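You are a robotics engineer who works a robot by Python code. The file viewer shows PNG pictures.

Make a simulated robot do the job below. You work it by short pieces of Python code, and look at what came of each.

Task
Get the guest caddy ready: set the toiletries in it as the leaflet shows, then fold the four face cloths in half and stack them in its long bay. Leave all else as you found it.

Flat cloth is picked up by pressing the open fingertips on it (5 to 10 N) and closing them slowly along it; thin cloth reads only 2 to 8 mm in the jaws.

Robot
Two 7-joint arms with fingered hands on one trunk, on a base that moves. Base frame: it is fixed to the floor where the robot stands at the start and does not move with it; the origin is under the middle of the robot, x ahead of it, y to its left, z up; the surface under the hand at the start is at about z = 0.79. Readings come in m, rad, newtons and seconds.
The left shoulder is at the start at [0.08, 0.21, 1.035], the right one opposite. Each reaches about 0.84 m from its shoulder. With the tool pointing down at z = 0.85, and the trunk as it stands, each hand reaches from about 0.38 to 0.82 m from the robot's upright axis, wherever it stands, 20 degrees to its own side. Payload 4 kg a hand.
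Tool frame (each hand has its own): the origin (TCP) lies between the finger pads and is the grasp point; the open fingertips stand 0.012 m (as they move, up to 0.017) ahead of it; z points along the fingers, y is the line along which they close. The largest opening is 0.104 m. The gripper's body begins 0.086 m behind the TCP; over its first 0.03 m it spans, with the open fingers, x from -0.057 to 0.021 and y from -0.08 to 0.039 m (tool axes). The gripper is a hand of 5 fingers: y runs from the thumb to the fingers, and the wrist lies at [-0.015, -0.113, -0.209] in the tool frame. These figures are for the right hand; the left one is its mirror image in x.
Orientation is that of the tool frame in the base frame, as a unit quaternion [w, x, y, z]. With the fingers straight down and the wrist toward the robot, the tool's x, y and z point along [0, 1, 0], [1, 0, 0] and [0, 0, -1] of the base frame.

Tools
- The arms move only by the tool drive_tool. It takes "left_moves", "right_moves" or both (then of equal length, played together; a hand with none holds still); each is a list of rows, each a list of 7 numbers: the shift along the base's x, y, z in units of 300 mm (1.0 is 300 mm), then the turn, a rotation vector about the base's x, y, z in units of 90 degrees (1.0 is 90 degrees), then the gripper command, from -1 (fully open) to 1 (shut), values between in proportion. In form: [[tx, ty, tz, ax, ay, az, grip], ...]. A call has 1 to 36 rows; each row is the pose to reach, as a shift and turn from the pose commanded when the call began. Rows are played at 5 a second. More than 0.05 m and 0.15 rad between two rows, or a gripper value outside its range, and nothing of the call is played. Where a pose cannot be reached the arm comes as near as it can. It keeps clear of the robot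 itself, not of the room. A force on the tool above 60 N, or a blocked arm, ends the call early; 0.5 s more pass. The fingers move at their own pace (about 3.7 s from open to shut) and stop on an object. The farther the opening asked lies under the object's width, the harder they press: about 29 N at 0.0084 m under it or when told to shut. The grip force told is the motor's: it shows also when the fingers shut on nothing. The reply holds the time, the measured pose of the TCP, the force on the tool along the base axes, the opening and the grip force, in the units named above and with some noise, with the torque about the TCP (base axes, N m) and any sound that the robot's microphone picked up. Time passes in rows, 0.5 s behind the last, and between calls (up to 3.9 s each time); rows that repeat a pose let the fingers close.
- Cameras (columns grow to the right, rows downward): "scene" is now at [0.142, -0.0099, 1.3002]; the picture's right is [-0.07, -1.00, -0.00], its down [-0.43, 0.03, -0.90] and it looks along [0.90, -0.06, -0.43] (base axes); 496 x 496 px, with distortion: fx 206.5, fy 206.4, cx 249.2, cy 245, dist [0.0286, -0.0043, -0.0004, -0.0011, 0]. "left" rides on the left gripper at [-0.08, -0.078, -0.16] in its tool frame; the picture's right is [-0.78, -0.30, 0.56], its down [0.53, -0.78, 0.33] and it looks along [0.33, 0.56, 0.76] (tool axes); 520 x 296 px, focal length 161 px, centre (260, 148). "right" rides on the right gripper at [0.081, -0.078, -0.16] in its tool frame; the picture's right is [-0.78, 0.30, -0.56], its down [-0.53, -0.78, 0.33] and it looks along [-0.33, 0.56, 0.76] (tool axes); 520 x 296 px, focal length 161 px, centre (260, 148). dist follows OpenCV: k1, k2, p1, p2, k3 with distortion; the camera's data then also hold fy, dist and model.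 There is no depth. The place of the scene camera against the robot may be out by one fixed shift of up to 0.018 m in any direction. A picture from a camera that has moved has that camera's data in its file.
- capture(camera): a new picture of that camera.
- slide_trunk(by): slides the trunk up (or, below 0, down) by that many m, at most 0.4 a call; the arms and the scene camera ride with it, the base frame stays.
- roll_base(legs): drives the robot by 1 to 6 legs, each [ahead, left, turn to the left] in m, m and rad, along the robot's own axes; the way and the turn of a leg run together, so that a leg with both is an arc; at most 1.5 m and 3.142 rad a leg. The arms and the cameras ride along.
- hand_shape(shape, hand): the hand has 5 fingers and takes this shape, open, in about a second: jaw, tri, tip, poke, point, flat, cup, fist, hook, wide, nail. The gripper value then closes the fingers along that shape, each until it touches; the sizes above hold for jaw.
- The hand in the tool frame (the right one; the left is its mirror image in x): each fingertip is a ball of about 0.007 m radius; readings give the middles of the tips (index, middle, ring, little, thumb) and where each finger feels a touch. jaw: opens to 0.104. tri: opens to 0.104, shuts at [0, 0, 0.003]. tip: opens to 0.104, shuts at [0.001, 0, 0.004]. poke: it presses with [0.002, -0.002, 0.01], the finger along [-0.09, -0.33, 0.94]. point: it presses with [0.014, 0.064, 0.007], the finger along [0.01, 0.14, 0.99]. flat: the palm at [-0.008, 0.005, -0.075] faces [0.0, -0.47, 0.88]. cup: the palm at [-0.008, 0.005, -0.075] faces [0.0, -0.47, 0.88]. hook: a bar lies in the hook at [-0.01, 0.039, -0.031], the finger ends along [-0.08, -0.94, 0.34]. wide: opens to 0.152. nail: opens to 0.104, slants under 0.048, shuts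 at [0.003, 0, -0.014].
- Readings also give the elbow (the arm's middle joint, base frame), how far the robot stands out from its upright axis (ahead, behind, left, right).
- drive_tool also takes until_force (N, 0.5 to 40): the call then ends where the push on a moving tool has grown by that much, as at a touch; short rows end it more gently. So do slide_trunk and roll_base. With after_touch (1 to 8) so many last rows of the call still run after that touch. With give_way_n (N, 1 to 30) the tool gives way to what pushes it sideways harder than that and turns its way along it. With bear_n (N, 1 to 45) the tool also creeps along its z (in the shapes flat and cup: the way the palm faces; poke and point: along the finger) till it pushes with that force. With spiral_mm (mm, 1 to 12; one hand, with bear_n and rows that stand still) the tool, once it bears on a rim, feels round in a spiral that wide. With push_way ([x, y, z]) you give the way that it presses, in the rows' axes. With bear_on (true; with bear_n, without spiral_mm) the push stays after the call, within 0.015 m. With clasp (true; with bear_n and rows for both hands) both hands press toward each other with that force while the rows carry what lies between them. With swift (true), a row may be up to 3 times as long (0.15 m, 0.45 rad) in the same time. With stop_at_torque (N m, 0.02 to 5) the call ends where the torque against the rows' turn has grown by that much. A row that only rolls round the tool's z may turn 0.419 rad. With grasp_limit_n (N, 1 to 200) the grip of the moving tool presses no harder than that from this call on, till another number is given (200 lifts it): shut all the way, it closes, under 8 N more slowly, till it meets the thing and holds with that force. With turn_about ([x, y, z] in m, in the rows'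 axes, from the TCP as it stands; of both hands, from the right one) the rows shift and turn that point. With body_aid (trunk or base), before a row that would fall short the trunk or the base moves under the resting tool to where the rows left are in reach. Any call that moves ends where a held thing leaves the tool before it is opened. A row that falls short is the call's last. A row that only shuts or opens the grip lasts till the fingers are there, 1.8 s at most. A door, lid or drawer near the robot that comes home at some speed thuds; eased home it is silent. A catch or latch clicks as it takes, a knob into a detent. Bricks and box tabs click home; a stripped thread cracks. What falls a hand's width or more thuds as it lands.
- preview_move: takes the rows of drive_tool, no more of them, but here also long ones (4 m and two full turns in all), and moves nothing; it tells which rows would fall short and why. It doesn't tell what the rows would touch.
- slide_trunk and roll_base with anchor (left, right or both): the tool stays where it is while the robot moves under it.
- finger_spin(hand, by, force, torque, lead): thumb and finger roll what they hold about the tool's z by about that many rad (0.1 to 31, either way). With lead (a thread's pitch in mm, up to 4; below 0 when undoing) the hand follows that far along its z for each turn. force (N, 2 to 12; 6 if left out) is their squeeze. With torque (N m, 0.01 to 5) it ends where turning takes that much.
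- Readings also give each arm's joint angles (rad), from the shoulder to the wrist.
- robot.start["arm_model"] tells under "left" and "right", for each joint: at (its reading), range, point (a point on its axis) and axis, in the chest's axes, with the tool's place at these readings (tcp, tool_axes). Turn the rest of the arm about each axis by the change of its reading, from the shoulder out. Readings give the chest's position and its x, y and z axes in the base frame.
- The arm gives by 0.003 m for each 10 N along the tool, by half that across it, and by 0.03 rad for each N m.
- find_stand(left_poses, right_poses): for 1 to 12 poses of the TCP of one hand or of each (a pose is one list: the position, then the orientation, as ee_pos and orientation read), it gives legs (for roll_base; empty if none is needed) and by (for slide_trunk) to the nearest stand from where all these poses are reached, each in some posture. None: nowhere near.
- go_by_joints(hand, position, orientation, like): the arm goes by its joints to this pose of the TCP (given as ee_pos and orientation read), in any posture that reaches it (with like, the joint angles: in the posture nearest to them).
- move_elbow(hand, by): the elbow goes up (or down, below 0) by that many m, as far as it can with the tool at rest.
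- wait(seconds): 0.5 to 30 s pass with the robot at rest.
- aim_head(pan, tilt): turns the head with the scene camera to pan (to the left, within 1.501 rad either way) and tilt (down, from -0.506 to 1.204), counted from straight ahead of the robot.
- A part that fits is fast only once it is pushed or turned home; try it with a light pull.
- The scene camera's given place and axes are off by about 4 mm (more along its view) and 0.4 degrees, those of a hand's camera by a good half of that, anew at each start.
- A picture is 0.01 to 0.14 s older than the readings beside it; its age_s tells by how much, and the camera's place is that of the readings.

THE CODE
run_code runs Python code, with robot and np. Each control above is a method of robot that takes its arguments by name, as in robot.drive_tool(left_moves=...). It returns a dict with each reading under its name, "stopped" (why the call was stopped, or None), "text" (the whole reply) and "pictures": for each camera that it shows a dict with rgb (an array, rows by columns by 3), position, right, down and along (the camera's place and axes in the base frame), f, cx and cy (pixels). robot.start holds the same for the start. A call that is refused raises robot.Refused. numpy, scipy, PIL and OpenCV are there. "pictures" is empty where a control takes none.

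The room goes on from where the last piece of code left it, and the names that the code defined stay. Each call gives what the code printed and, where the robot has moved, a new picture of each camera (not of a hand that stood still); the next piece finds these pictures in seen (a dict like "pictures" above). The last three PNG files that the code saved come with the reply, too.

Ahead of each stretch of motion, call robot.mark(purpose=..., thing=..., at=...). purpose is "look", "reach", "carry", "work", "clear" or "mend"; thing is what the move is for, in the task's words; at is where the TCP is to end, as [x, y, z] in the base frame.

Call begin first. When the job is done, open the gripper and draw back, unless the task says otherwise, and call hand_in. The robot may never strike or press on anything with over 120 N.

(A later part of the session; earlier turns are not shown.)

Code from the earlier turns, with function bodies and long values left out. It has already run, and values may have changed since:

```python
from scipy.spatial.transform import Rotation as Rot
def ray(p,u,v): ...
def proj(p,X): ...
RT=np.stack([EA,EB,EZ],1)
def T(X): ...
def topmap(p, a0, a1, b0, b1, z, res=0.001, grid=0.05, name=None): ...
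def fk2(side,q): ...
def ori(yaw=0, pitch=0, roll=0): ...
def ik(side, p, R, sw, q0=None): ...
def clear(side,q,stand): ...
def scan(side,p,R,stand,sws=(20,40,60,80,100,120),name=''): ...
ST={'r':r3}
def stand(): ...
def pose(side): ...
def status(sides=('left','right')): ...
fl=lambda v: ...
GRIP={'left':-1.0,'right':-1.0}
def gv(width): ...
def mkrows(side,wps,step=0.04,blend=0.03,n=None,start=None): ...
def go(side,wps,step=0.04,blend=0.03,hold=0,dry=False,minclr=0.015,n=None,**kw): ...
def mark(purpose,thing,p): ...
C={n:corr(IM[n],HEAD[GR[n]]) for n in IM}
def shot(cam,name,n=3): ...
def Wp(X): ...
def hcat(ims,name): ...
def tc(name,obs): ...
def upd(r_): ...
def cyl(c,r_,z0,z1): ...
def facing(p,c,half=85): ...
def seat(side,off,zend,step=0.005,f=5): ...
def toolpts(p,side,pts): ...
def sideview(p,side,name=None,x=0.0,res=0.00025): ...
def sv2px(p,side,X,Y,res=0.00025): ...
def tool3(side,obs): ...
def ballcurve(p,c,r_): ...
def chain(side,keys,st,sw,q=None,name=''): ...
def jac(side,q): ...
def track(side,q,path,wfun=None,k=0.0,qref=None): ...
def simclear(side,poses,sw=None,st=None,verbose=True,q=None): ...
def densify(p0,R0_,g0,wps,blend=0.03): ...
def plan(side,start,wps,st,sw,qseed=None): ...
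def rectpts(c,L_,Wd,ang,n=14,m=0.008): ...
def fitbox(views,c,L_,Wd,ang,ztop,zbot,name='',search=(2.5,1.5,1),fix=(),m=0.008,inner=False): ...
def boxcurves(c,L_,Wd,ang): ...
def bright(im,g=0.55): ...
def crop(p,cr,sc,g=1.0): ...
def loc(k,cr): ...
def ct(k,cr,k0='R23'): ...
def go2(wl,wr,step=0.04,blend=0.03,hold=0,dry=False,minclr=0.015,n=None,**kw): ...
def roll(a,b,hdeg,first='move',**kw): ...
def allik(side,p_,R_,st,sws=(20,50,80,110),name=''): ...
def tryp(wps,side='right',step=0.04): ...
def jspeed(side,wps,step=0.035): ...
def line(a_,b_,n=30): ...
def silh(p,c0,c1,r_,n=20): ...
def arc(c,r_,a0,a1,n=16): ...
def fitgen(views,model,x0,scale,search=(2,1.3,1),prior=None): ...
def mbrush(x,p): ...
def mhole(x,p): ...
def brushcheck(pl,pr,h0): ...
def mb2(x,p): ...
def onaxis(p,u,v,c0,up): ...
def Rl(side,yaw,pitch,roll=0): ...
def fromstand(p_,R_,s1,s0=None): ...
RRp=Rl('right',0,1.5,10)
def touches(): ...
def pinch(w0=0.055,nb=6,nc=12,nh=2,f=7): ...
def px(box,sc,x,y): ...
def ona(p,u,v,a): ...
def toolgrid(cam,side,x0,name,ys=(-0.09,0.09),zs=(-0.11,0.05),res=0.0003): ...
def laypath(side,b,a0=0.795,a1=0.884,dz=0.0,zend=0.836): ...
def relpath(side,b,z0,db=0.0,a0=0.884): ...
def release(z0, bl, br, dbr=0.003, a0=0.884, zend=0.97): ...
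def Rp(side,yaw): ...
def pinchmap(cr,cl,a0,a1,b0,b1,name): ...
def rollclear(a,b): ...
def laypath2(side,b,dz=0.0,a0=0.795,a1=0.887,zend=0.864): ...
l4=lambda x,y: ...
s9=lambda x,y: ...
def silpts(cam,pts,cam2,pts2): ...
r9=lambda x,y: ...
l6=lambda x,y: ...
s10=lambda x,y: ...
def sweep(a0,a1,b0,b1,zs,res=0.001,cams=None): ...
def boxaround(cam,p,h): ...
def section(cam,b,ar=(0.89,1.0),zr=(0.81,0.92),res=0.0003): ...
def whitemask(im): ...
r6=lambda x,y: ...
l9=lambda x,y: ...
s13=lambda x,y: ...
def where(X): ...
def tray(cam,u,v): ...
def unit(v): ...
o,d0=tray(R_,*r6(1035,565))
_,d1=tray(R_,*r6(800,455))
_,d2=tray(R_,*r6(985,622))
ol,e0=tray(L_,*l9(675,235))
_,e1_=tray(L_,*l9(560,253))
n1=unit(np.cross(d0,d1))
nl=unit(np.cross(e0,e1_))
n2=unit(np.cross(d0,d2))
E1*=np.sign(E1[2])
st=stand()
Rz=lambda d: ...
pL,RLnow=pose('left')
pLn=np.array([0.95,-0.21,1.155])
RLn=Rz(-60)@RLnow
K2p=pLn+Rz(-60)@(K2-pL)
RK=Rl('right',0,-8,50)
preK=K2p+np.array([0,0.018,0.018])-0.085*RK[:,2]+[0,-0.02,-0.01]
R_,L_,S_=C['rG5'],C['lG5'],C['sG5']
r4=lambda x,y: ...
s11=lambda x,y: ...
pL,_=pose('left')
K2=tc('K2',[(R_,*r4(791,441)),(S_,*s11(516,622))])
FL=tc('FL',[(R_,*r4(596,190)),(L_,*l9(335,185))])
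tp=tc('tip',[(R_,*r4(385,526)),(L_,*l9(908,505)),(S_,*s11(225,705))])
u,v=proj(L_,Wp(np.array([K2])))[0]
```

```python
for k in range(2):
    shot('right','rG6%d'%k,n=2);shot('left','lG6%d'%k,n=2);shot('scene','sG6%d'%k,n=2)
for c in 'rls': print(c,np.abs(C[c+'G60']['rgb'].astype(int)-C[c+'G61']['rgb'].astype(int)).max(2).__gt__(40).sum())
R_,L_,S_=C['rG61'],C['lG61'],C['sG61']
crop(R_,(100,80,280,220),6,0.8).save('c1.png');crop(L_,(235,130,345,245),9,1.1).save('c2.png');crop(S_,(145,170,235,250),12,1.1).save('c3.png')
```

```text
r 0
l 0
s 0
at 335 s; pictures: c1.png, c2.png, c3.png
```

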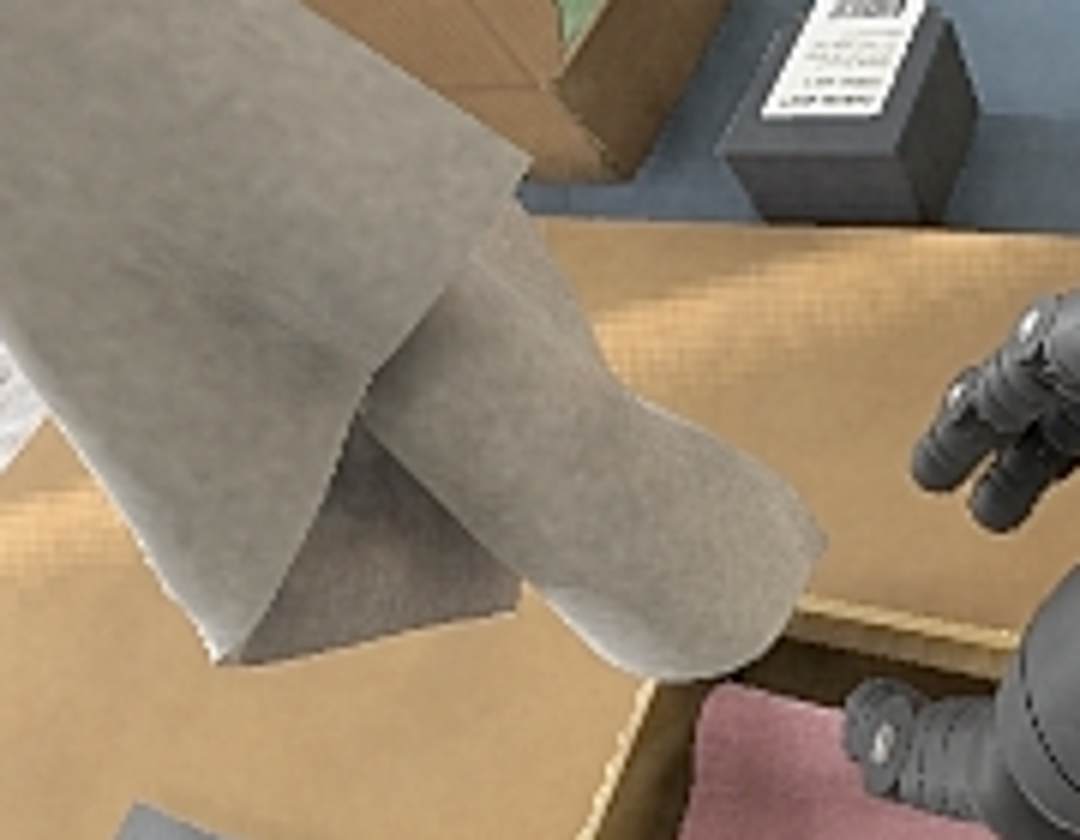

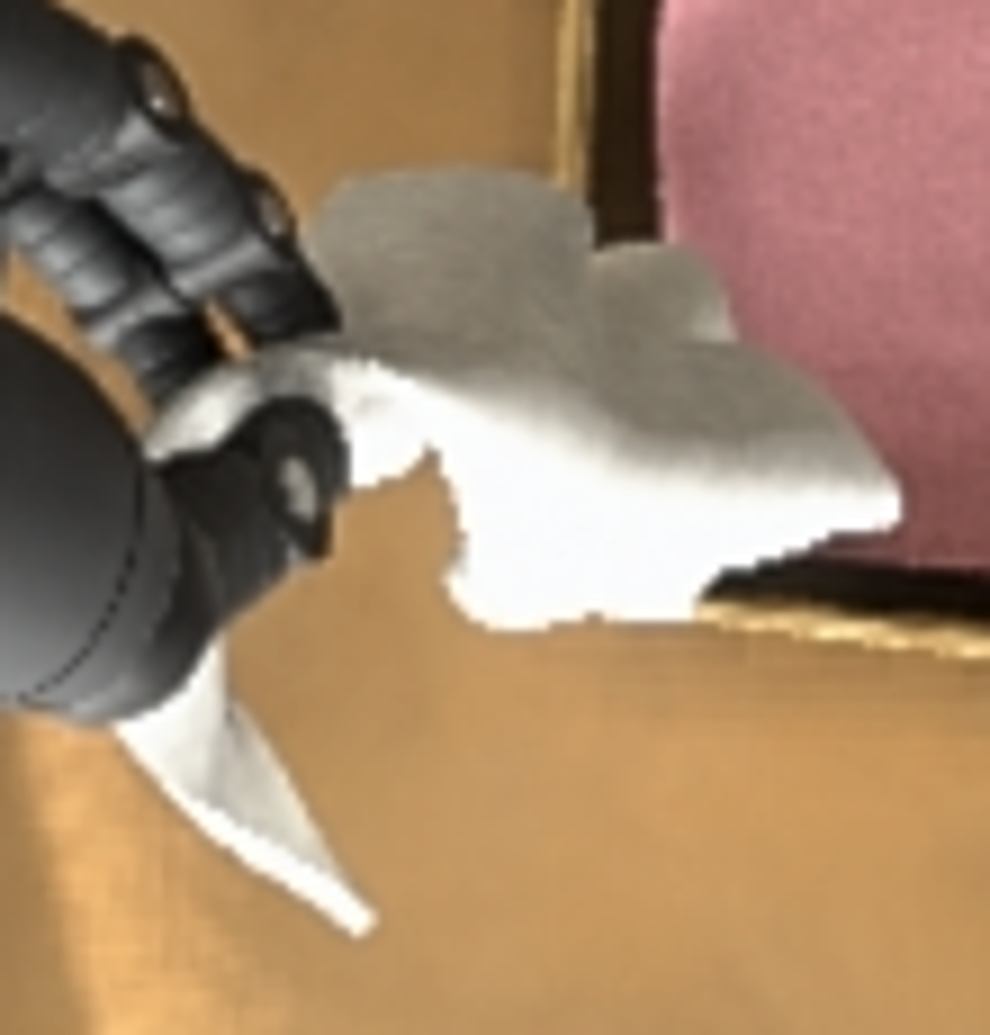

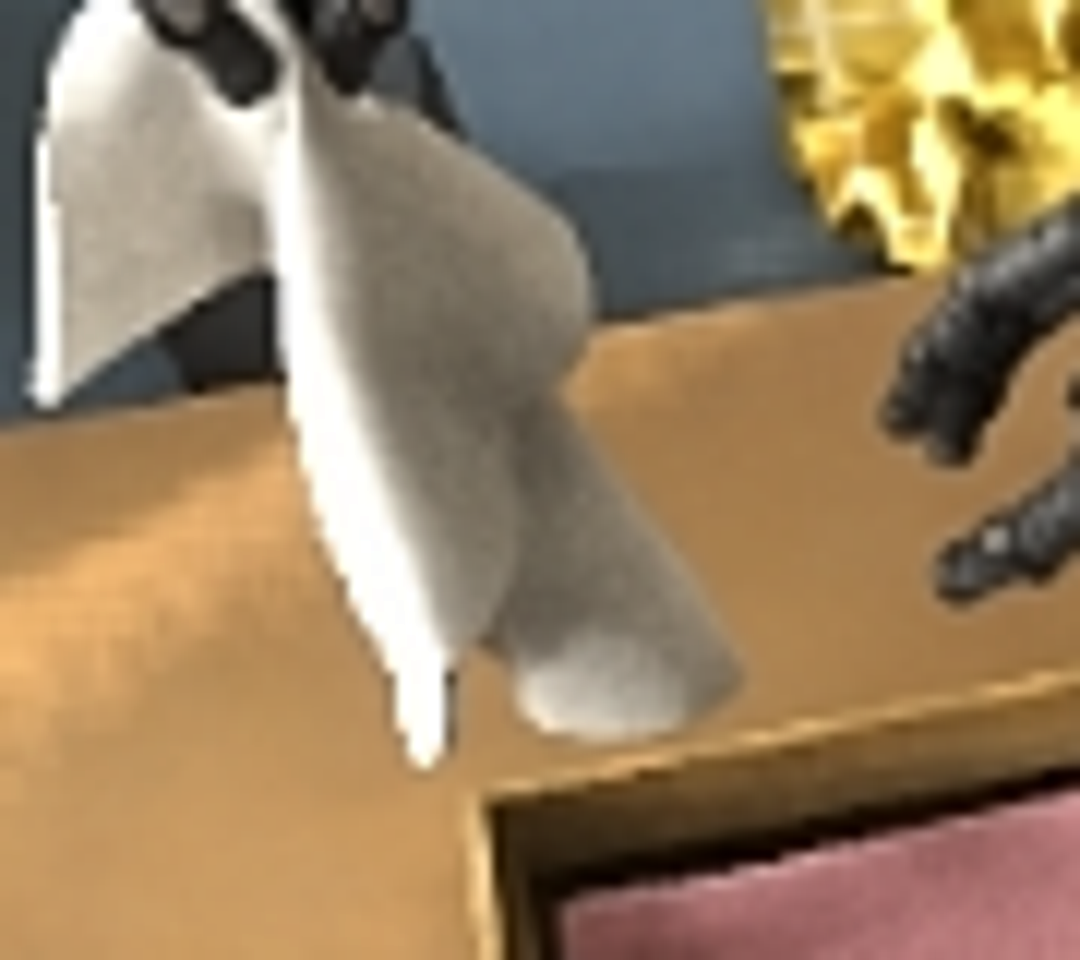

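```python
r6=lambda x,y:px((100,80),6,x,y);s12=lambda x,y:px((145,170),12,x,y)
print('left outline vs right bottom edge')
redge=[r6(*q) for q in [(828,542),(812,580),(795,610),(770,645),(735,670),(690,681),(640,675),(600,652)]]
E=silpts(L_,[l9(*q) for q in [(595,252),(630,246),(668,243),(695,255),(715,278),(730,310),(738,336)]],R_,redge)
print('scene outline vs right bottom edge')
E2=silpts(S_,[s12(*q) for q in [(742,678),(715,708),(680,728),(630,740),(580,738),(540,722),(518,695)]],R_,redge)
o,d=tray(R_,*r6(828,542))
for z in (0.90,0.92,0.93,0.94,0.95,0.96):
    X=o+d*(z-o[2])/d[2];u,v=proj(L_,Wp(np.array([X])))[0];u2,v2=proj(S_,Wp(np.array([X])))[0]
    print(np.round(X,3),'dist %.3f'%np.linalg.norm(X-pL),'left',int((u+.5-235)*9),int((v+.5-130)*9),'scene',int((u2+.5-145)*12),int((v2+.5-170)*12))
tc('K1',[(R_,*r6(516,610)),(S_,*s12(428,768)),(L_,*l9(695,620))])
tc('K1 r+l',[(R_,*r6(516,610)),(L_,*l9(695,620))])
tc('tip',[(R_,*r6(216,665)),(L_,*l9(900,505))])
tc('NL',[(S_,*s12(45,408)),(L_,*l9(368,930))])
tc('FL',[(R_,*r6(531,160)),(L_,*l9(335,185))])
```

```text
left outline vs right bottom edge
[ 0.9273 -0.2703  0.9332] 0.0
[ 0.9178 -0.2715  0.9389] 0.0
[ 0.9077 -0.2719  0.9448] 0.1
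[ 0.9009 -0.2686  0.9482] 0.2
[ 0.8957 -0.2625  0.9506] 0.0
[ 0.8918 -0.2542  0.9539] 0.0
[ 0.8897 -0.2471  0.9608] 0.0
scene outline vs right bottom edge
[ 0.8908 -0.2734  0.9724] 0.0
[ 0.9168 -0.2591  0.9204] 0.0
[ 0.9322 -0.2441  0.8895] 0.0
[ 0.8915 -0.238   0.9514] 0.0
[ 0.8947 -0.2248  0.9519] 0.8
[ 0.8991 -0.2173  0.949 ] 11.4
[ 0.9016 -0.2163  0.9536] 20.8
[ 0.955 -0.253  0.9  ] dist 0.259 left 507 319 scene 693 644
[ 0.948 -0.265  0.92 ] dist 0.241 left 524 275 scene 719 619
[ 0.944 -0.27   0.93 ] dist 0.233 left 533 251 scene 733 607
[ 0.941 -0.276  0.94 ] dist 0.225 left 542 226 scene 747 594
[ 0.938 -0.281  0.95 ] dist 0.217 left 552 200 scene 761 580
[ 0.934 -0.287  0.96 ] dist 0.210 left 562 172 scene 775 566
K1             [ 0.9007 -0.179   0.9412] [2.3 1.4 3.6]
K1 r+l         [ 0.9004 -0.1774  0.9387] [2.7 2.7]
tip            [ 0.8615 -0.2102  1.039 ] [0.5 0.5]
NL             [ 0.9505 -0.1253  1.0579] [0.3 0.3]
FL             [ 0.9635 -0.2594  1.0736] [0.8 0.8]
at 335 s; pictures: none, as the robot has not moved
```

```python
c=rollclear(0.402,0.10)
mark('mend','white face cloth',(0.95,0.21,1.155))
rr=roll(0.40,0.10,-1.6)
RD=ori(-62,0,0)
pL,RLc=pose('left')
wl=[((0.735,0.27,1.07),RLc,None),((0.745,0.27,1.02),RLc,None),((0.85,0.27,0.915),RLc,None),((0.945,0.27,0.835),Rz(-60)@Rl('left',0,-8,6),None),((0.96,0.27,0.826),Rz(-60)@Rl('left',0,-5,5),None)]
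wr=[((0.92,0.05,1.0),Rl('right',0,-5,28),None),((0.93,0.08,0.96),RRp,gv(0.04))]
go2(wl,wr,step=0.022,blend=0.03,dry=True)
```

```text
['109w', '109w', '109w', '109w', '109w', '110w', '110w', '110w', '110w', '112f', '120f']
t 338.1 stand [ 0.4    0.11   1.347 -1.306] stopped None
  left [0.9486 0.2233 1.1547] ypr [-59.5 -15.3 -10.4] w 0.0114 ff 14.3 F [-1.8  1.2 -1.4] sw 87 clr 0.436 palm q [ 0.55  1.61 -1.49  1.14  1.86 -1.37 -0.36]
  right [0.9115 0.0933 1.0069] ypr [ 0.3 -8.2 50. ] w 0.0408 ff 0.1 F [ 0.3 -1.5 -0.4] sw 130 clr 0.122 fore q [ 0.48  1.6  -2.42  1.56  2.18  0.24  0.78]
  sim left sw end 78 min clr 0.353 palm (row 12/28), end clr 0.439, err 0.000 q end [ 0.54  0.95 -1.59  0.67  1.78 -0.82 -1.12]
  sim right sw end 144 min clr 0.122 fore (row 0/28), end clr 0.197, err 0.208 q end [-0.07  1.88 -2.55  1.75  2.84  0.67 -0.29]
  preview: 28 rows right hand would fall short: row 15, 16, 17, 18, 19, 20, 21, 22, 23, 24, 25, 26, 27, 28 (row 15: joint 3, 5 at its end (1 is at the shoulder); short by 0.003 m and 0.052 rad; another posture of the arm reaches the last pose; with body_aid the robot looks for a place from which the rows are in reach)
left fingertips at the last pose, as now bent (base frame): [[0.991, -0.029, 0.823], [1.007, -0.023, 0.822], [1.026, -0.009, 0.89], [1.038, -0.005, 0.893], [0.992, -0.01, 0.827]]
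right fingertips at 
  NOT MOVED
at 338 s; pictures: scene, right, left
```

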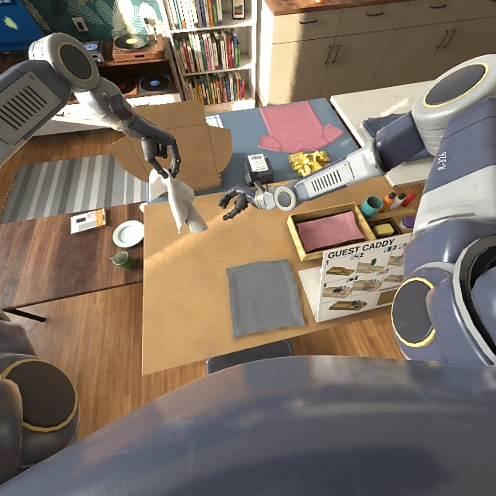

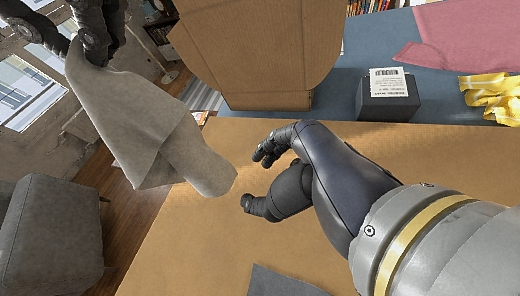

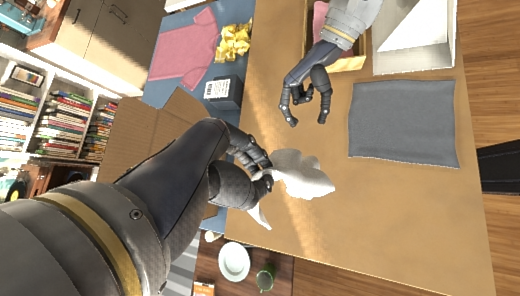

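```python
q=np.array(ST['r']['right_joint angles']);p_,R2,pts,_=fk2('right',q)
qq=q
for sw in (125,120,115,110,105,100,95,90):
    qq,e,es=ik('right',p_,R2,sw,qq);print(sw,np.round(qq,2),round(e,4),clear('right',qq,stand()))
cands={
 'a':[((0.92,0.07,1.0),Rl('right',0,10,40),None),((0.93,0.08,0.96),RRp,gv(0.04))],
 'b':[((0.90,0.05,1.0),Rl('right',0,15,45),None),((0.93,0.08,0.96),RRp,gv(0.04))],
 'c':[((0.89,0.02,1.0),Rl('right',-15,0,45),None),((0.93,0.08,0.96),RRp,gv(0.04))],
 'd':[((0.89,0.02,1.0),Rl('right',15,0,45),None),((0.93,0.08,0.96),RRp,gv(0.04))],
 'e':[((0.89,0.0,1.02),Rl('right',0,5,45),None),((0.93,0.06,0.96),RRp,gv(0.04))],
}
for k,w in cands.items():
    rows,poses=mkrows('right',w,0.022,0.03,28);print(k,end=' ');simclear('right',poses);print('   ',robot.preview_move(right_moves=rows)['text'][:110].replace('\n',' '))
```

```text
125 [ 0.52  1.56 -2.35  1.56  2.29  0.19  0.61] 0.0 (np.float64(0.12077424960580223), 'wrist')
120 [ 0.56  1.51 -2.29  1.56  2.48  0.15  0.35] 0.0 (np.float64(0.11475548635682552), 'wrist')
115 [ 0.6   1.47 -2.24  1.56  2.82  0.12 -0.05] 0.0 (np.float64(0.10690953116869077), 'wrist')
110 [ 0.61  1.46 -2.23  1.56  2.83  0.12 -0.08] 0.0082 (np.float64(0.10572579924011764), 'wrist')
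105 [ 0.61  1.45 -2.22  1.56  2.83  0.11 -0.09] 0.0166 (np.float64(0.10479937135255678), 'wrist')
100 [ 0.62  1.44 -2.22  1.55  2.83  0.11 -0.1 ] 0.025 (np.float64(0.10386974778429191), 'wrist')
95 [ 0.62  1.43 -2.21  1.55  2.83  0.11 -0.11] 0.0334 (np.float64(0.10293681552704816), 'wrist')
90 [ 0.63  1.43 -2.21  1.55  2.83  0.11 -0.12] 0.0417 (np.float64(0.10200046389198784), 'wrist')
a   sim right sw end 144 min clr 0.090 wrist (row 11/28), end clr 0.193, err 0.190 q end [-0.06  1.86 -2.55  1.74  2.84  0.68 -0.32]
    right hand would fall short: row 19, 20, 21, 22, 23, 24, 25, 26, 27, 28 (row 19: joint 3, 5 at its end (1 is a
b   sim right sw end 144 min clr 0.049 wrist (row 11/28), end clr 0.192, err 0.189 q end [-0.06  1.86 -2.55  1.74  2.84  0.68 -0.33]
    right hand would fall short: row 20, 21, 22, 23, 24, 25, 26, 27, 28 (row 20: joint 3, 5 at its end (1 is at th
c   sim right sw end 144 min clr 0.055 wrist (row 9/28), end clr 0.193, err 0.191 q end [-0.07  1.86 -2.55  1.74  2.84  0.68 -0.32]
    right hand would fall short: row 15, 16, 17, 18, 19, 20, 21, 22, 23, 24, 25, 26, 27, 28 (row 15: joint 3, 5 at
d   sim right sw end 81 min clr 0.080 fore (row 7/28), end clr 0.089, err 0.000 q end [ 0.46  1.13 -1.81  1.52  0.47 -0.98  1.48]
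    every row is in reach right fingertips at the last pose, as now bent (base frame): [[0.942, -0.187, 0.958], [0
e   sim right sw end 144 min clr 0.077 fore (row 9/28), end clr 0.188, err 0.192 q end [-0.02  1.88 -2.55  1.75  2.84  0.65 -0.28]
    right hand would fall short: row 19, 20, 21, 22, 23, 24, 25, 26, 27, 28 (row 19: joint 3, 5 at its end (1 is a
at 342 s; pictures: scene
```

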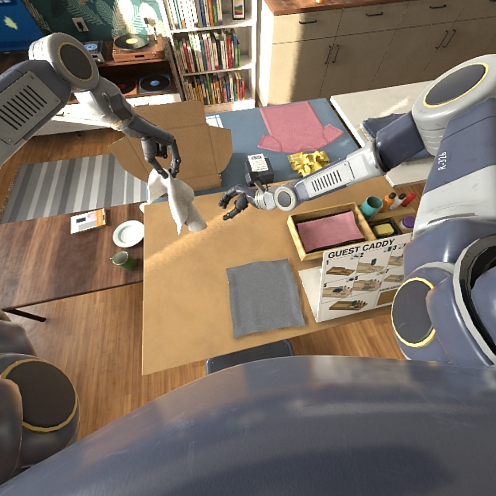

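```python
mark('mend','white face cloth',(0.96,0.27,0.826))
rr=go2(wl,cands['d'],step=0.022,blend=0.03,n=28)
shot('right','rT');shot('left','lT');shot('scene','sT')
hcat([bright(topmap(C[k],0.66,1.06,0.08,0.44,0.797,res=0.0007),1.4) for k in ('rT','sT')],'c1.png')
crop(C['rT'],(0,60,300,296),4,1.2).save('c2.png');crop(C['lT'],(220,60,520,296),4,1.6).save('c3.png')
```

```text
sim left sw end 78 min clr 0.353 palm (row 12/28), end clr 0.439, err 0.000 q end [ 0.54  0.95 -1.59  0.67  1.78 -0.82 -1.12]
  sim right sw end 81 min clr 0.080 fore (row 7/28), end clr 0.089, err 0.000 q end [ 0.46  1.13 -1.81  1.52  0.47 -0.98  1.48]
t 348.5 stand [ 0.399  0.109  1.348 -1.319] stopped None
  left [0.9597 0.2693 0.8257] ypr [-60.1  -5.   -5. ] w 0.0114 ff 14.3 F [-2.6 -1.4 -0.1] sw 76 clr 0.438 cam q [ 0.54  0.94 -1.56  0.68  1.75 -0.83 -1.12]
  right [0.9291 0.0801 0.9602] ypr [-0.1  1.7  9.9] w 0.0408 ff 0.0 F [ 0.1 -2.9 -0.8] sw 79 clr 0.084 elbow q [ 0.46  1.1  -1.79  1.52  0.45 -1.    1.46]
at 349 s; pictures: scene, right, left, c1.png, c2.png, c3.png
```

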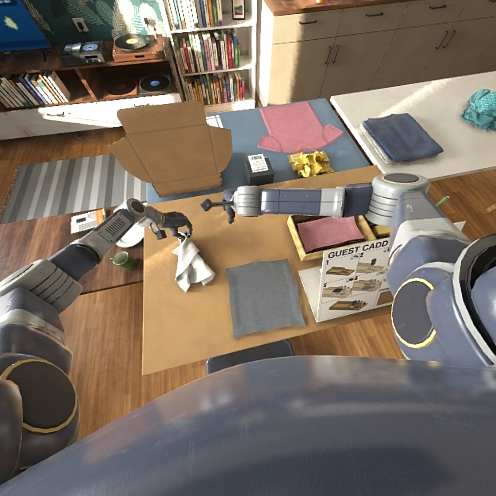

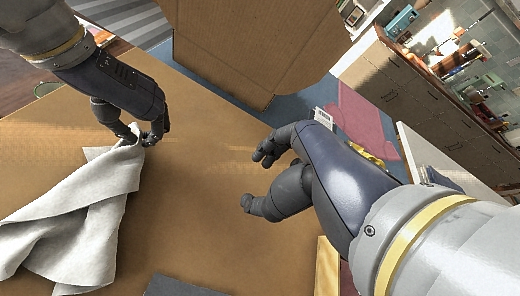

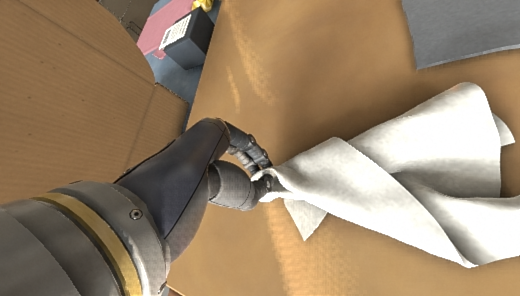

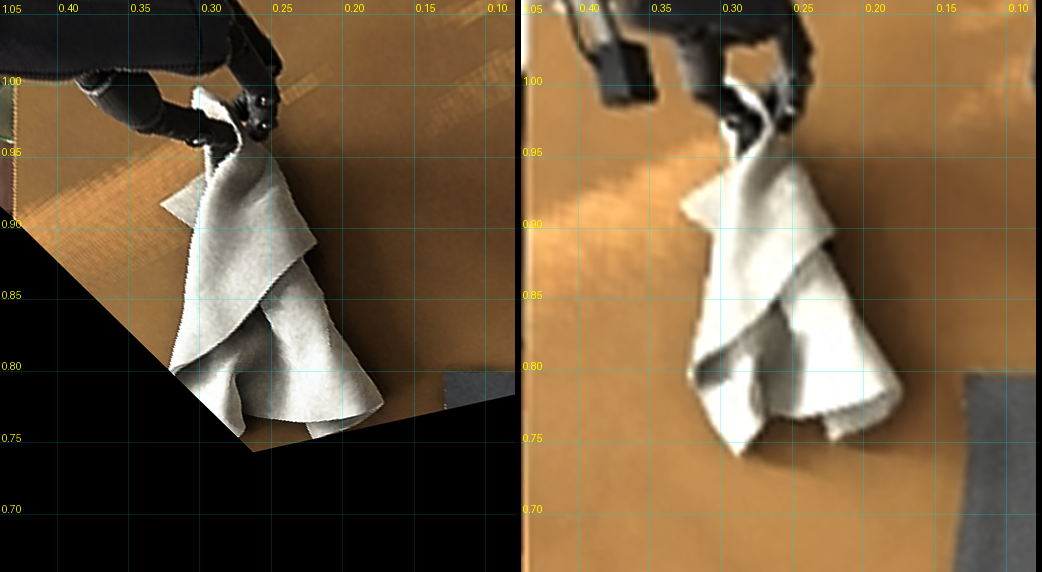

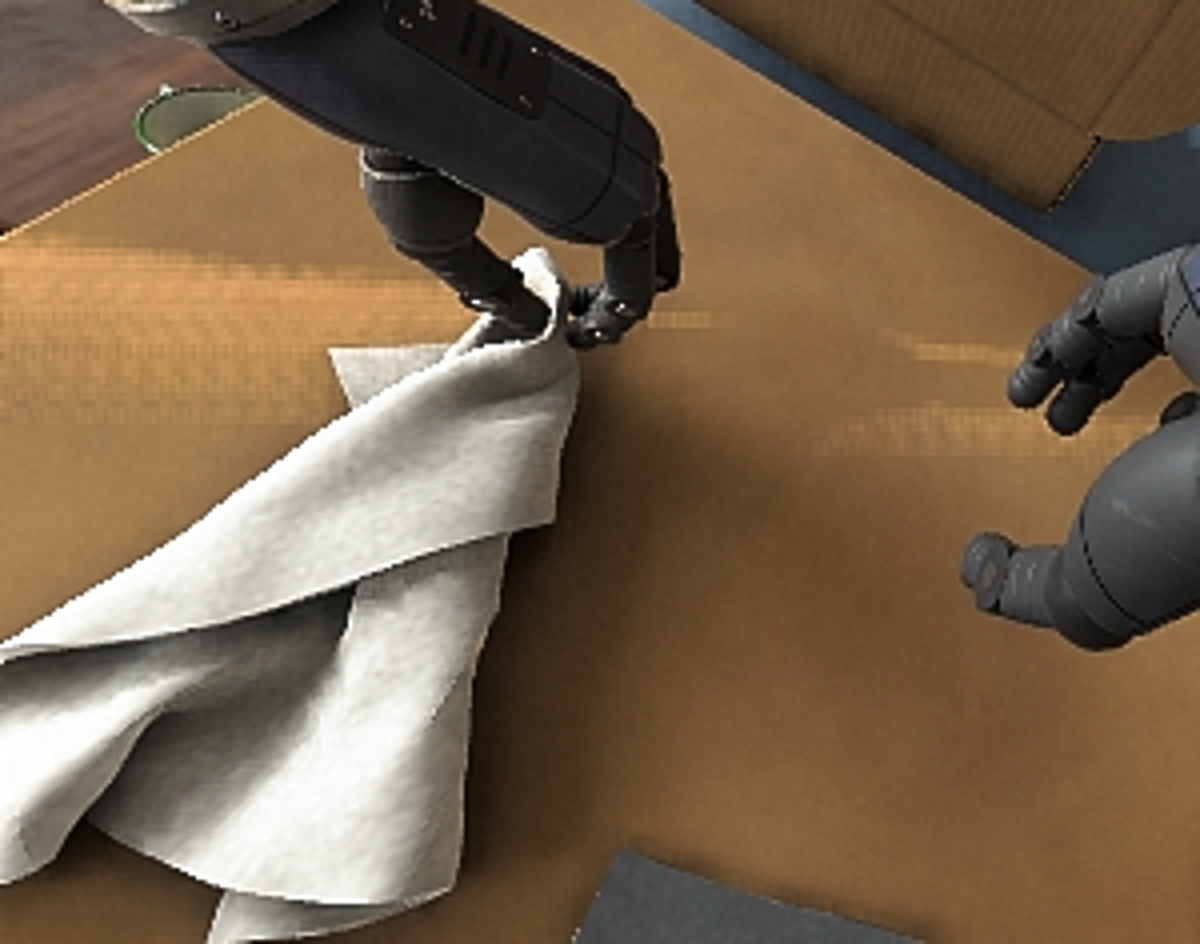

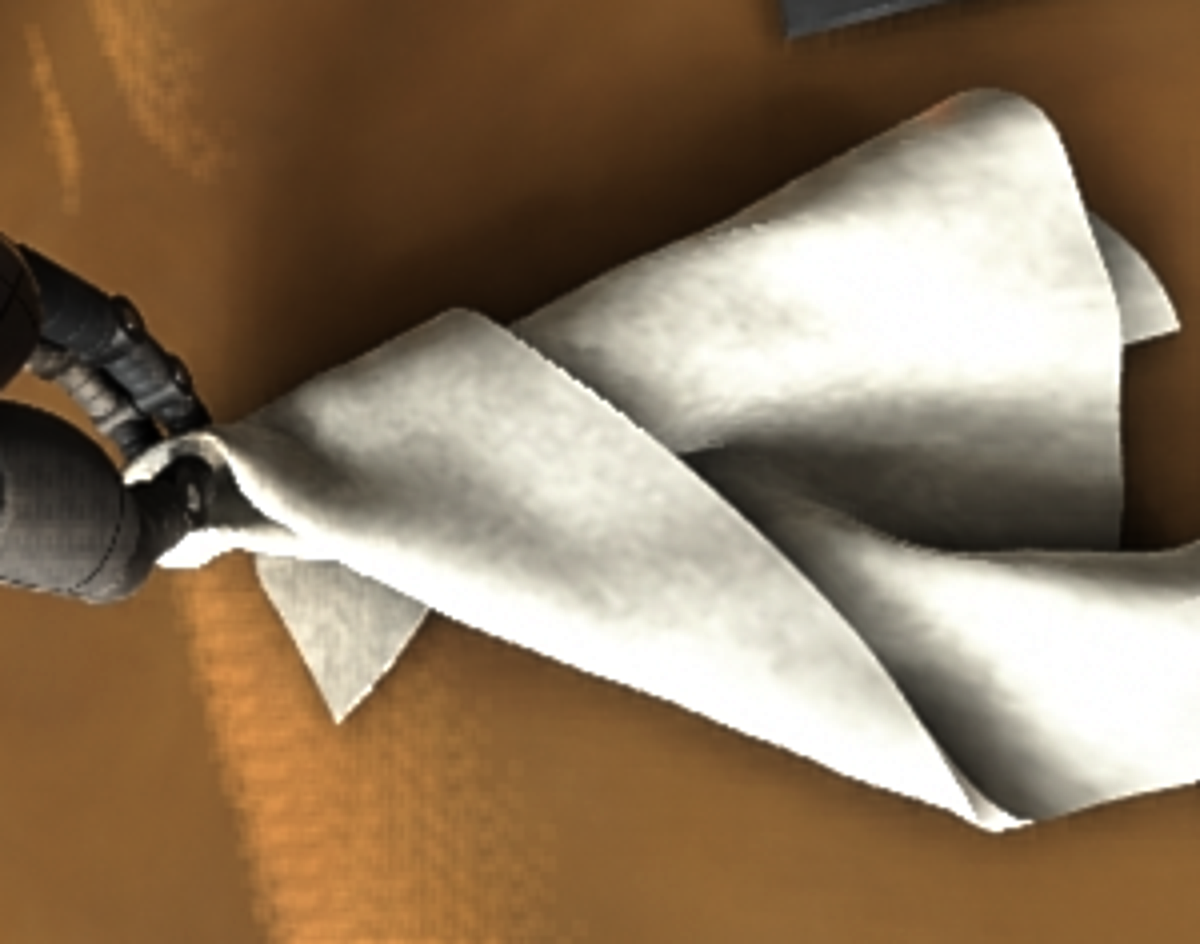

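```python
pL,RLc=pose('left')
mark('mend','white face cloth',(0.955,0.22,0.86))
rr=go('left',[((0.957,0.245,0.836),RLc,None),((0.952,0.218,0.822),RLc,None)],step=0.012,blend=0.015)
g1=gv(0.04);rows=[[0,0,0,0,0,0,float(g)] for g in np.linspace(1,g1,6)[1:]]
up=lambda dz,g,da=0,db=0:fl(np.r_[RT@np.array([da,db,dz])/0.3,0,0,0,g])
rows+=[up(dz,g1,dz*0.3) for dz in (0.006,0.016,0.028,0.038,0.042)]
rr=upd(robot.drive_tool(left_moves=rows));GRIP['left']=g1;status(('left',))
upd(robot.wait(seconds=0.5))
shot('right','rT');shot('left','lT');shot('scene','sT')
hcat([bright(topmap(C[k],0.70,1.06,0.08,0.44,0.797,res=0.0006),1.4) for k in ('rT','lT')],'c1.png')
crop(C['rT'],(0,80,280,296),4,1.2).save('c2.png');crop(C['lT'],(220,60,520,296),4,1.6).save('c3.png')
```

```text
sim left sw end 76 min clr 0.389 cam (row 6/7), end clr 0.389, err 0.000 q end [ 0.46  0.93 -1.6   0.72  1.71 -0.76 -0.98]
t 350.3 stand [ 0.399  0.109  1.347 -1.319] stopped None
  left [0.9518 0.2182 0.8221] ypr [-60.1  -5.1  -4.9] w 0.0114 ff 14.2 F [0.  2.4 0.6] sw 78 clr 0.389 cam q [ 0.48  0.94 -1.62  0.74  1.72 -0.75 -0.96]
t 353.7 stand [ 0.399  0.109  1.347 -1.319] stopped None
  left [0.9647 0.2181 0.8646] ypr [-60.  -5.  -5.] w 0.0403 ff 0.0 F [-1.4 -0.2 -2.7] sw 78 clr 0.392 cam q [ 0.5   1.02 -1.61  0.83  1.68 -0.81 -0.87]
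at 354 s; pictures: scene, left, c1.png, c2.png, c3.png
```

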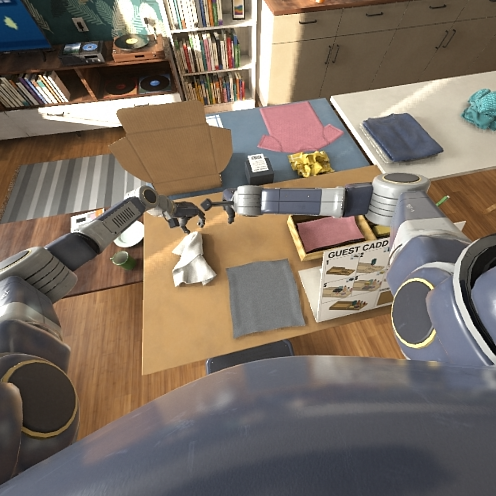

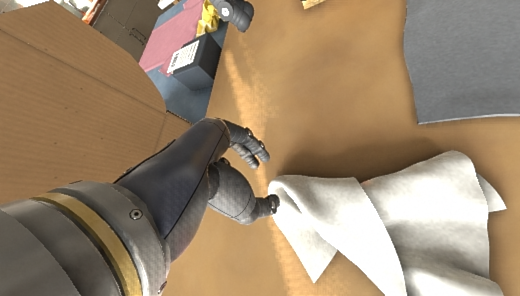

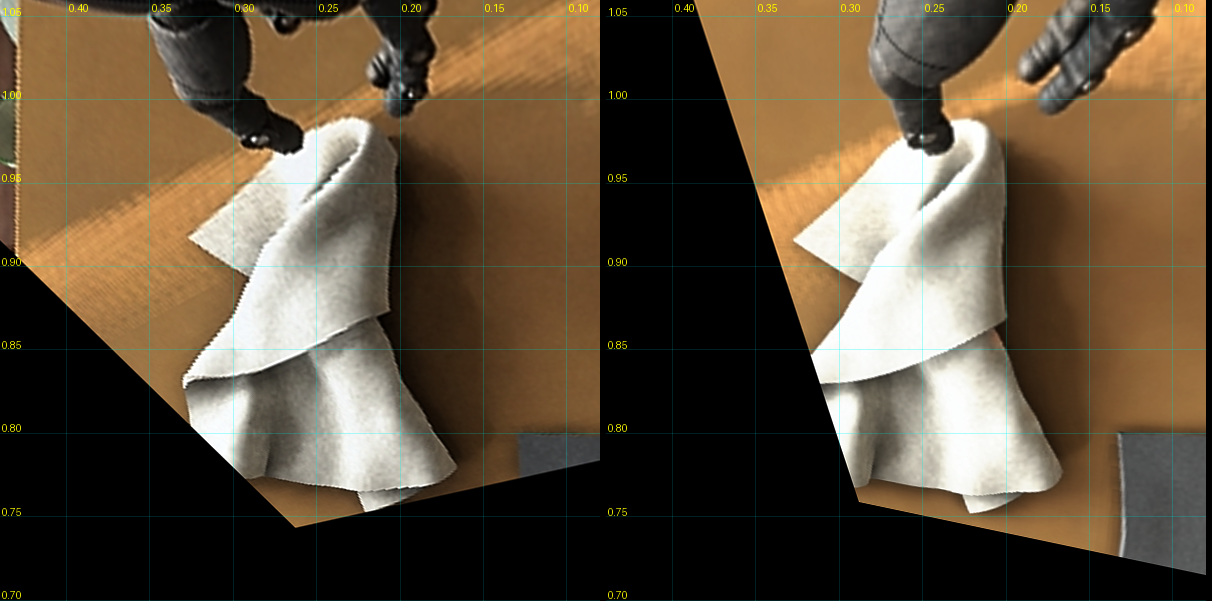

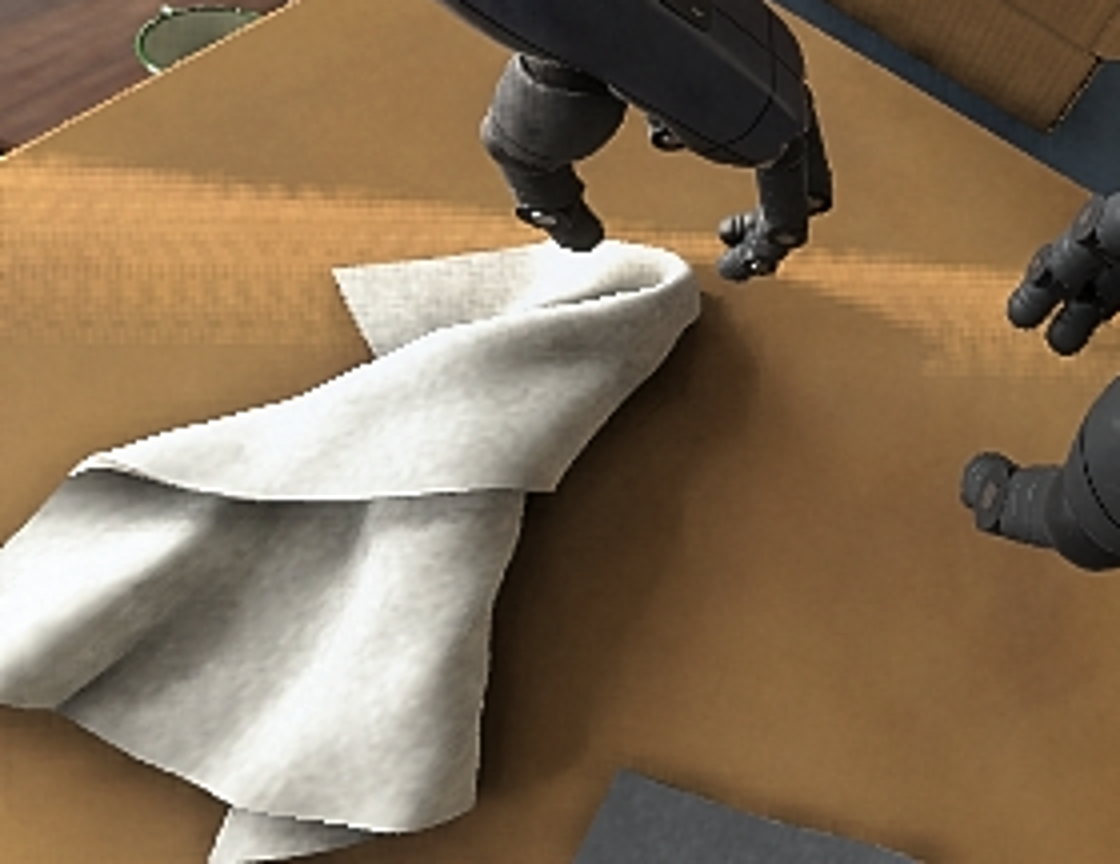

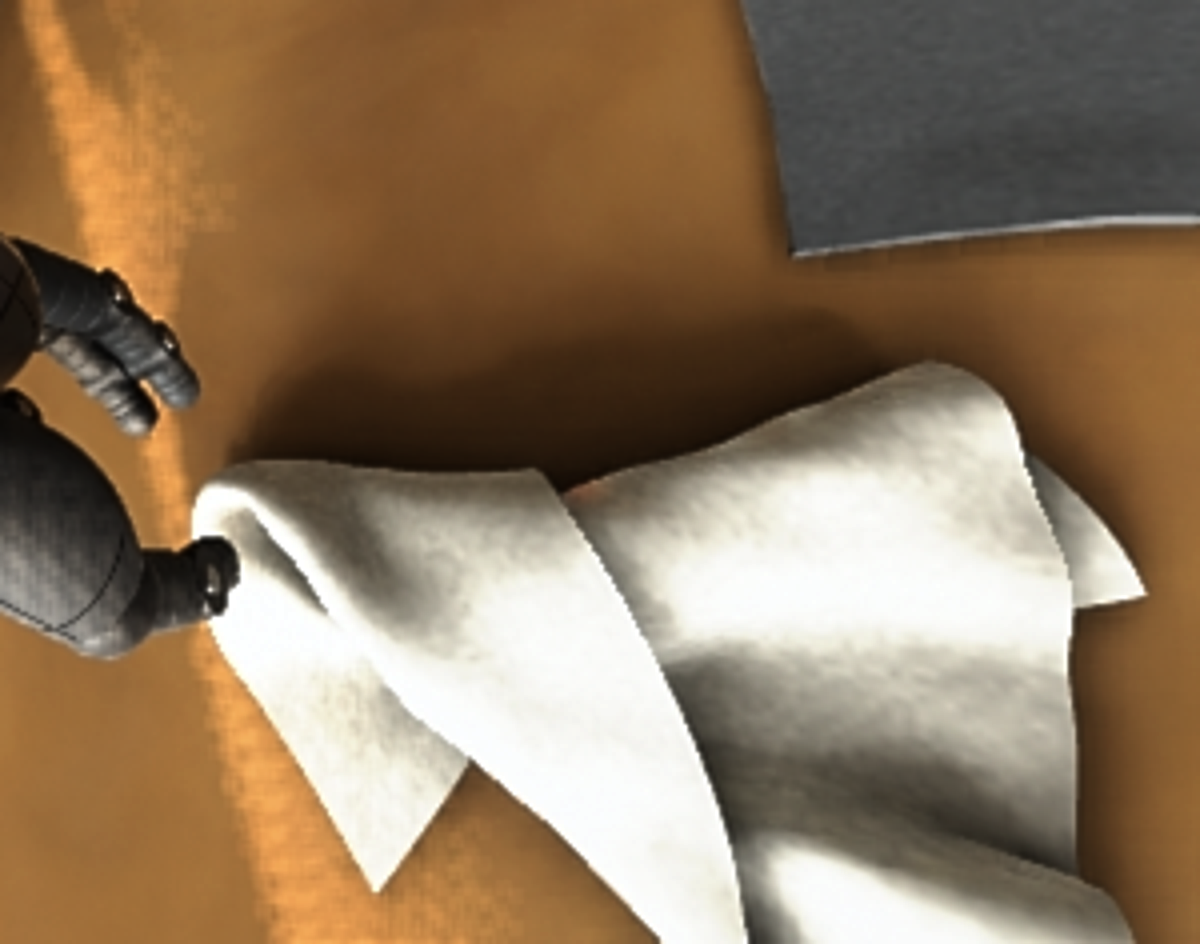

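```python
R_,L_,S_=C['rT'],C['lT'],C['sT']
r4=lambda x,y:px((0,80),4,x,y);l4=lambda x,y:px((220,60),4,x,y)
NL=tc('NL',[(R_,*r4(332,269)),(L_,*l4(378,893))])
FL=tc('FL',[(R_,*r4(556,491)),(L_,*l4(537,468))])
print('far edge');silpts(R_,[r4(*q) for q in [(520,490),(470,492),(420,496),(360,500),(300,500),(240,497)]],L_,[l4(*q) for q in [(537,468),(565,500),(600,560),(640,625),(675,695),(710,775),(735,860),(745,940)]])
print('left edge');silpts(R_,[r4(*q) for q in [(570,462),(600,425),(640,380),(680,338),(698,315)]],L_,[l4(*q) for q in [(537,468),(480,470),(420,470),(360,466),(300,460),(250,462),(215,478)]])
print('flute');silpts(R_,[r4(*q) for q in [(523,500),(515,550),(495,600),(488,660)]],L_,[l4(*q) for q in [(568,492),(620,472),(680,458),(740,438),(800,410),(880,380)]])
hcat([bright(topmap(c,0.83,1.0,0.17,0.35,0.81,res=0.0003,grid=0.02),1.5) for c in (R_,L_)],'c1.png')
```

```text
NL             [0.9165 0.3272 0.7978] [1.1 1.1]
FL             [0.8714 0.2021 0.8147] [1.4 1.4]
far edge
[0.8676 0.2087 0.8289] 0.1
[0.8613 0.2202 0.833 ] 0.2
[0.8551 0.2327 0.8303] 0.0
[0.8481 0.2469 0.8279] 0.1
[0.8424 0.2618 0.8249] 0.1
[0.8378 0.2766 0.8223] 0.1
left edge
[0.8836 0.2039 0.8155] 0.0
[0.9009 0.2042 0.8114] 0.0
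[0.9247 0.2031 0.8073] 0.0
[0.951  0.2015 0.8007] 0.2
[0.9666 0.2021 0.7965] 0.2
flute
[0.8643 0.209  0.8179] 3.2
[0.8506 0.2023 0.808 ] 0.1
[0.8346 0.197  0.8101] 0.1
[0.8177 0.1883 0.8031] 0.1
at 354 s; pictures: c1.png
```

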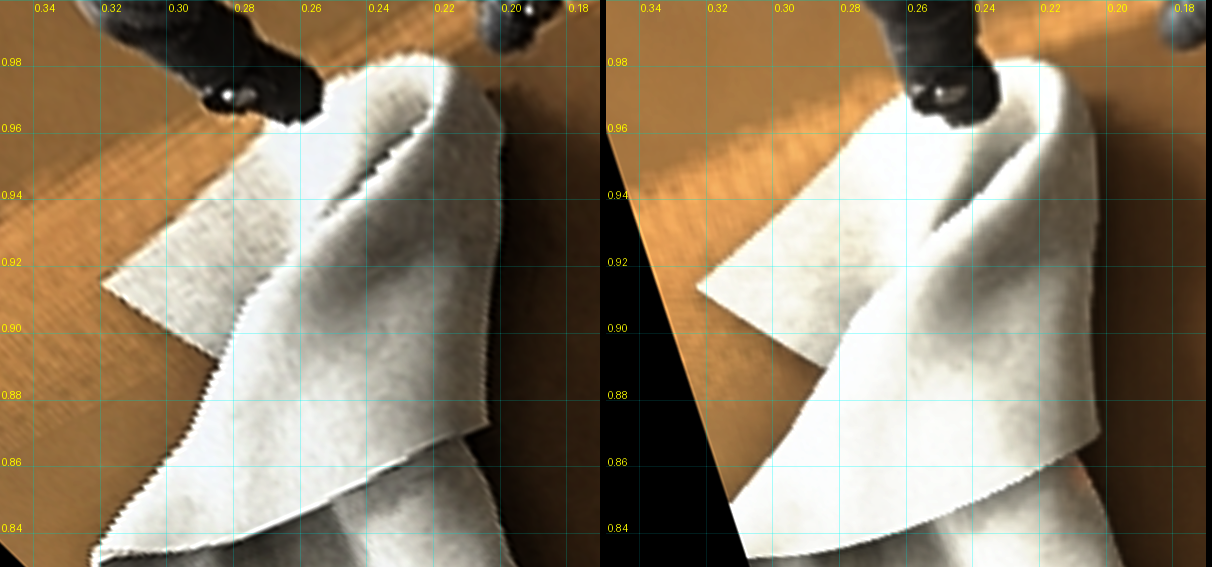

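```python
RN=Rz(-40)@Rl('left',0,1.0,3);pN=np.array([0.9285,0.2865,0.812])
mark('mend','white face cloth',tuple(pN))
rr=go('left',[((0.94,0.288,0.862),RN,gv(0.035)),(pN,RN,gv(0.035))],step=0.018,blend=0.02)
shot('right','rT2');shot('left','lT2');pinchmap('rT2','lT2',0.80,1.02,0.15,0.40,'c1.png')
crop(C['lT2'],(220,100,400,280),5,1.6).save('c2.png')
```

```text
sim left sw end 76 min clr 0.392 cam (row 0/11), end clr 0.416, err 0.000 q end [ 0.88  0.85 -1.8   1.03  1.47 -0.48 -0.63]
t 357.6 stand [ 0.399  0.11   1.347 -1.319] stopped None
  left [0.9286 0.2864 0.8125] ypr [-39.7   0.8  -3.1] w 0.0359 ff 0.1 F [-0.6 -1.8  0.1] sw 78 clr 0.416 cam q [ 0.88  0.87 -1.82  1.04  1.48 -0.47 -0.61]
at 358 s; pictures: scene, left, c1.png, c2.png
```

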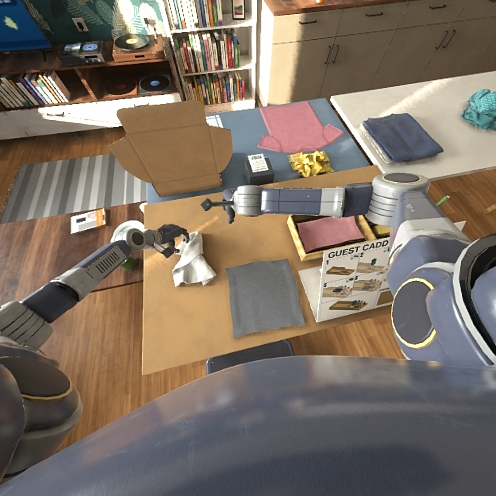

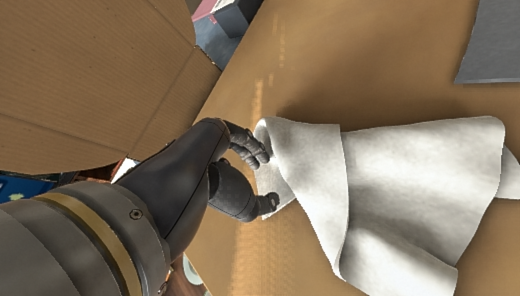

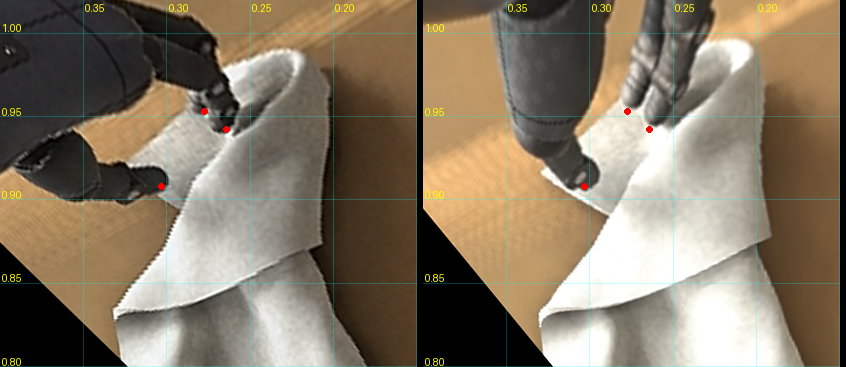

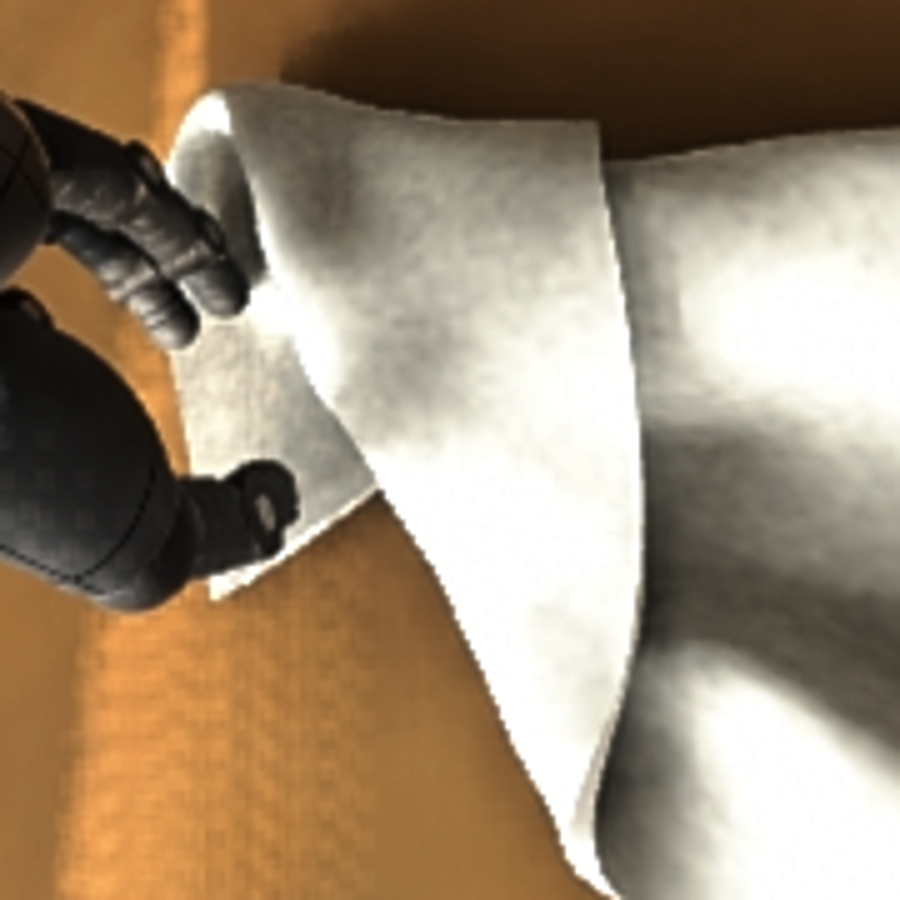

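```python
def pinch1(side,w0,nb=4,nc=8,nh=2,f=7,lim=16,sh=(0,0,0)):
    g0=gv(w0);gs=[g0]*nb+list(np.linspace(g0,1,nc+1)[1:])+[1.0]*nh
    rows=[fl(np.r_[RT@np.array(sh)/0.3,0,0,0,g]) for g in gs]
    rr=upd(robot.drive_tool(**{side+'_moves':rows},bear_n=f,grasp_limit_n=lim));GRIP[side]=1.0
    status((side,));print(ST['r'][side+'_fingertips']);return rr
mark('mend','white face cloth',(0.929,0.284,0.804))
rr=pinch1('left',0.035,sh=(0.0005,-0.0025,0))
shot('right','rT3');shot('left','lT3');pinchmap('rT3','lT3',0.80,1.02,0.15,0.40,'c1.png')
hcat([crop(C['lT3'],(220,110,350,240),6,1.6),crop(C['rT3'],(50,100,180,230),6,1.3)],'c2.png')
```

```text
t 362.0 stand [ 0.398  0.109  1.347 -1.319] stopped None
  left [0.9307 0.2825 0.803 ] ypr [-39.5   1.5  -3.1] w 0.0096 ff 15.8 F [2.1 0.7 8. ] sw 76 clr 0.414 cam q [ 0.86  0.84 -1.79  1.    1.5  -0.46 -0.66]
[[-0.0076, 0.0113, 0.0028], [0.0096, 0.0103, 0.0026], [0.0248, -0.005, -0.0649], [0.0374, -0.0066, -0.0697], [-0.0001, -0.0065, 0.0011]]
at 362 s; pictures: scene, left, c1.png, c2.png
```

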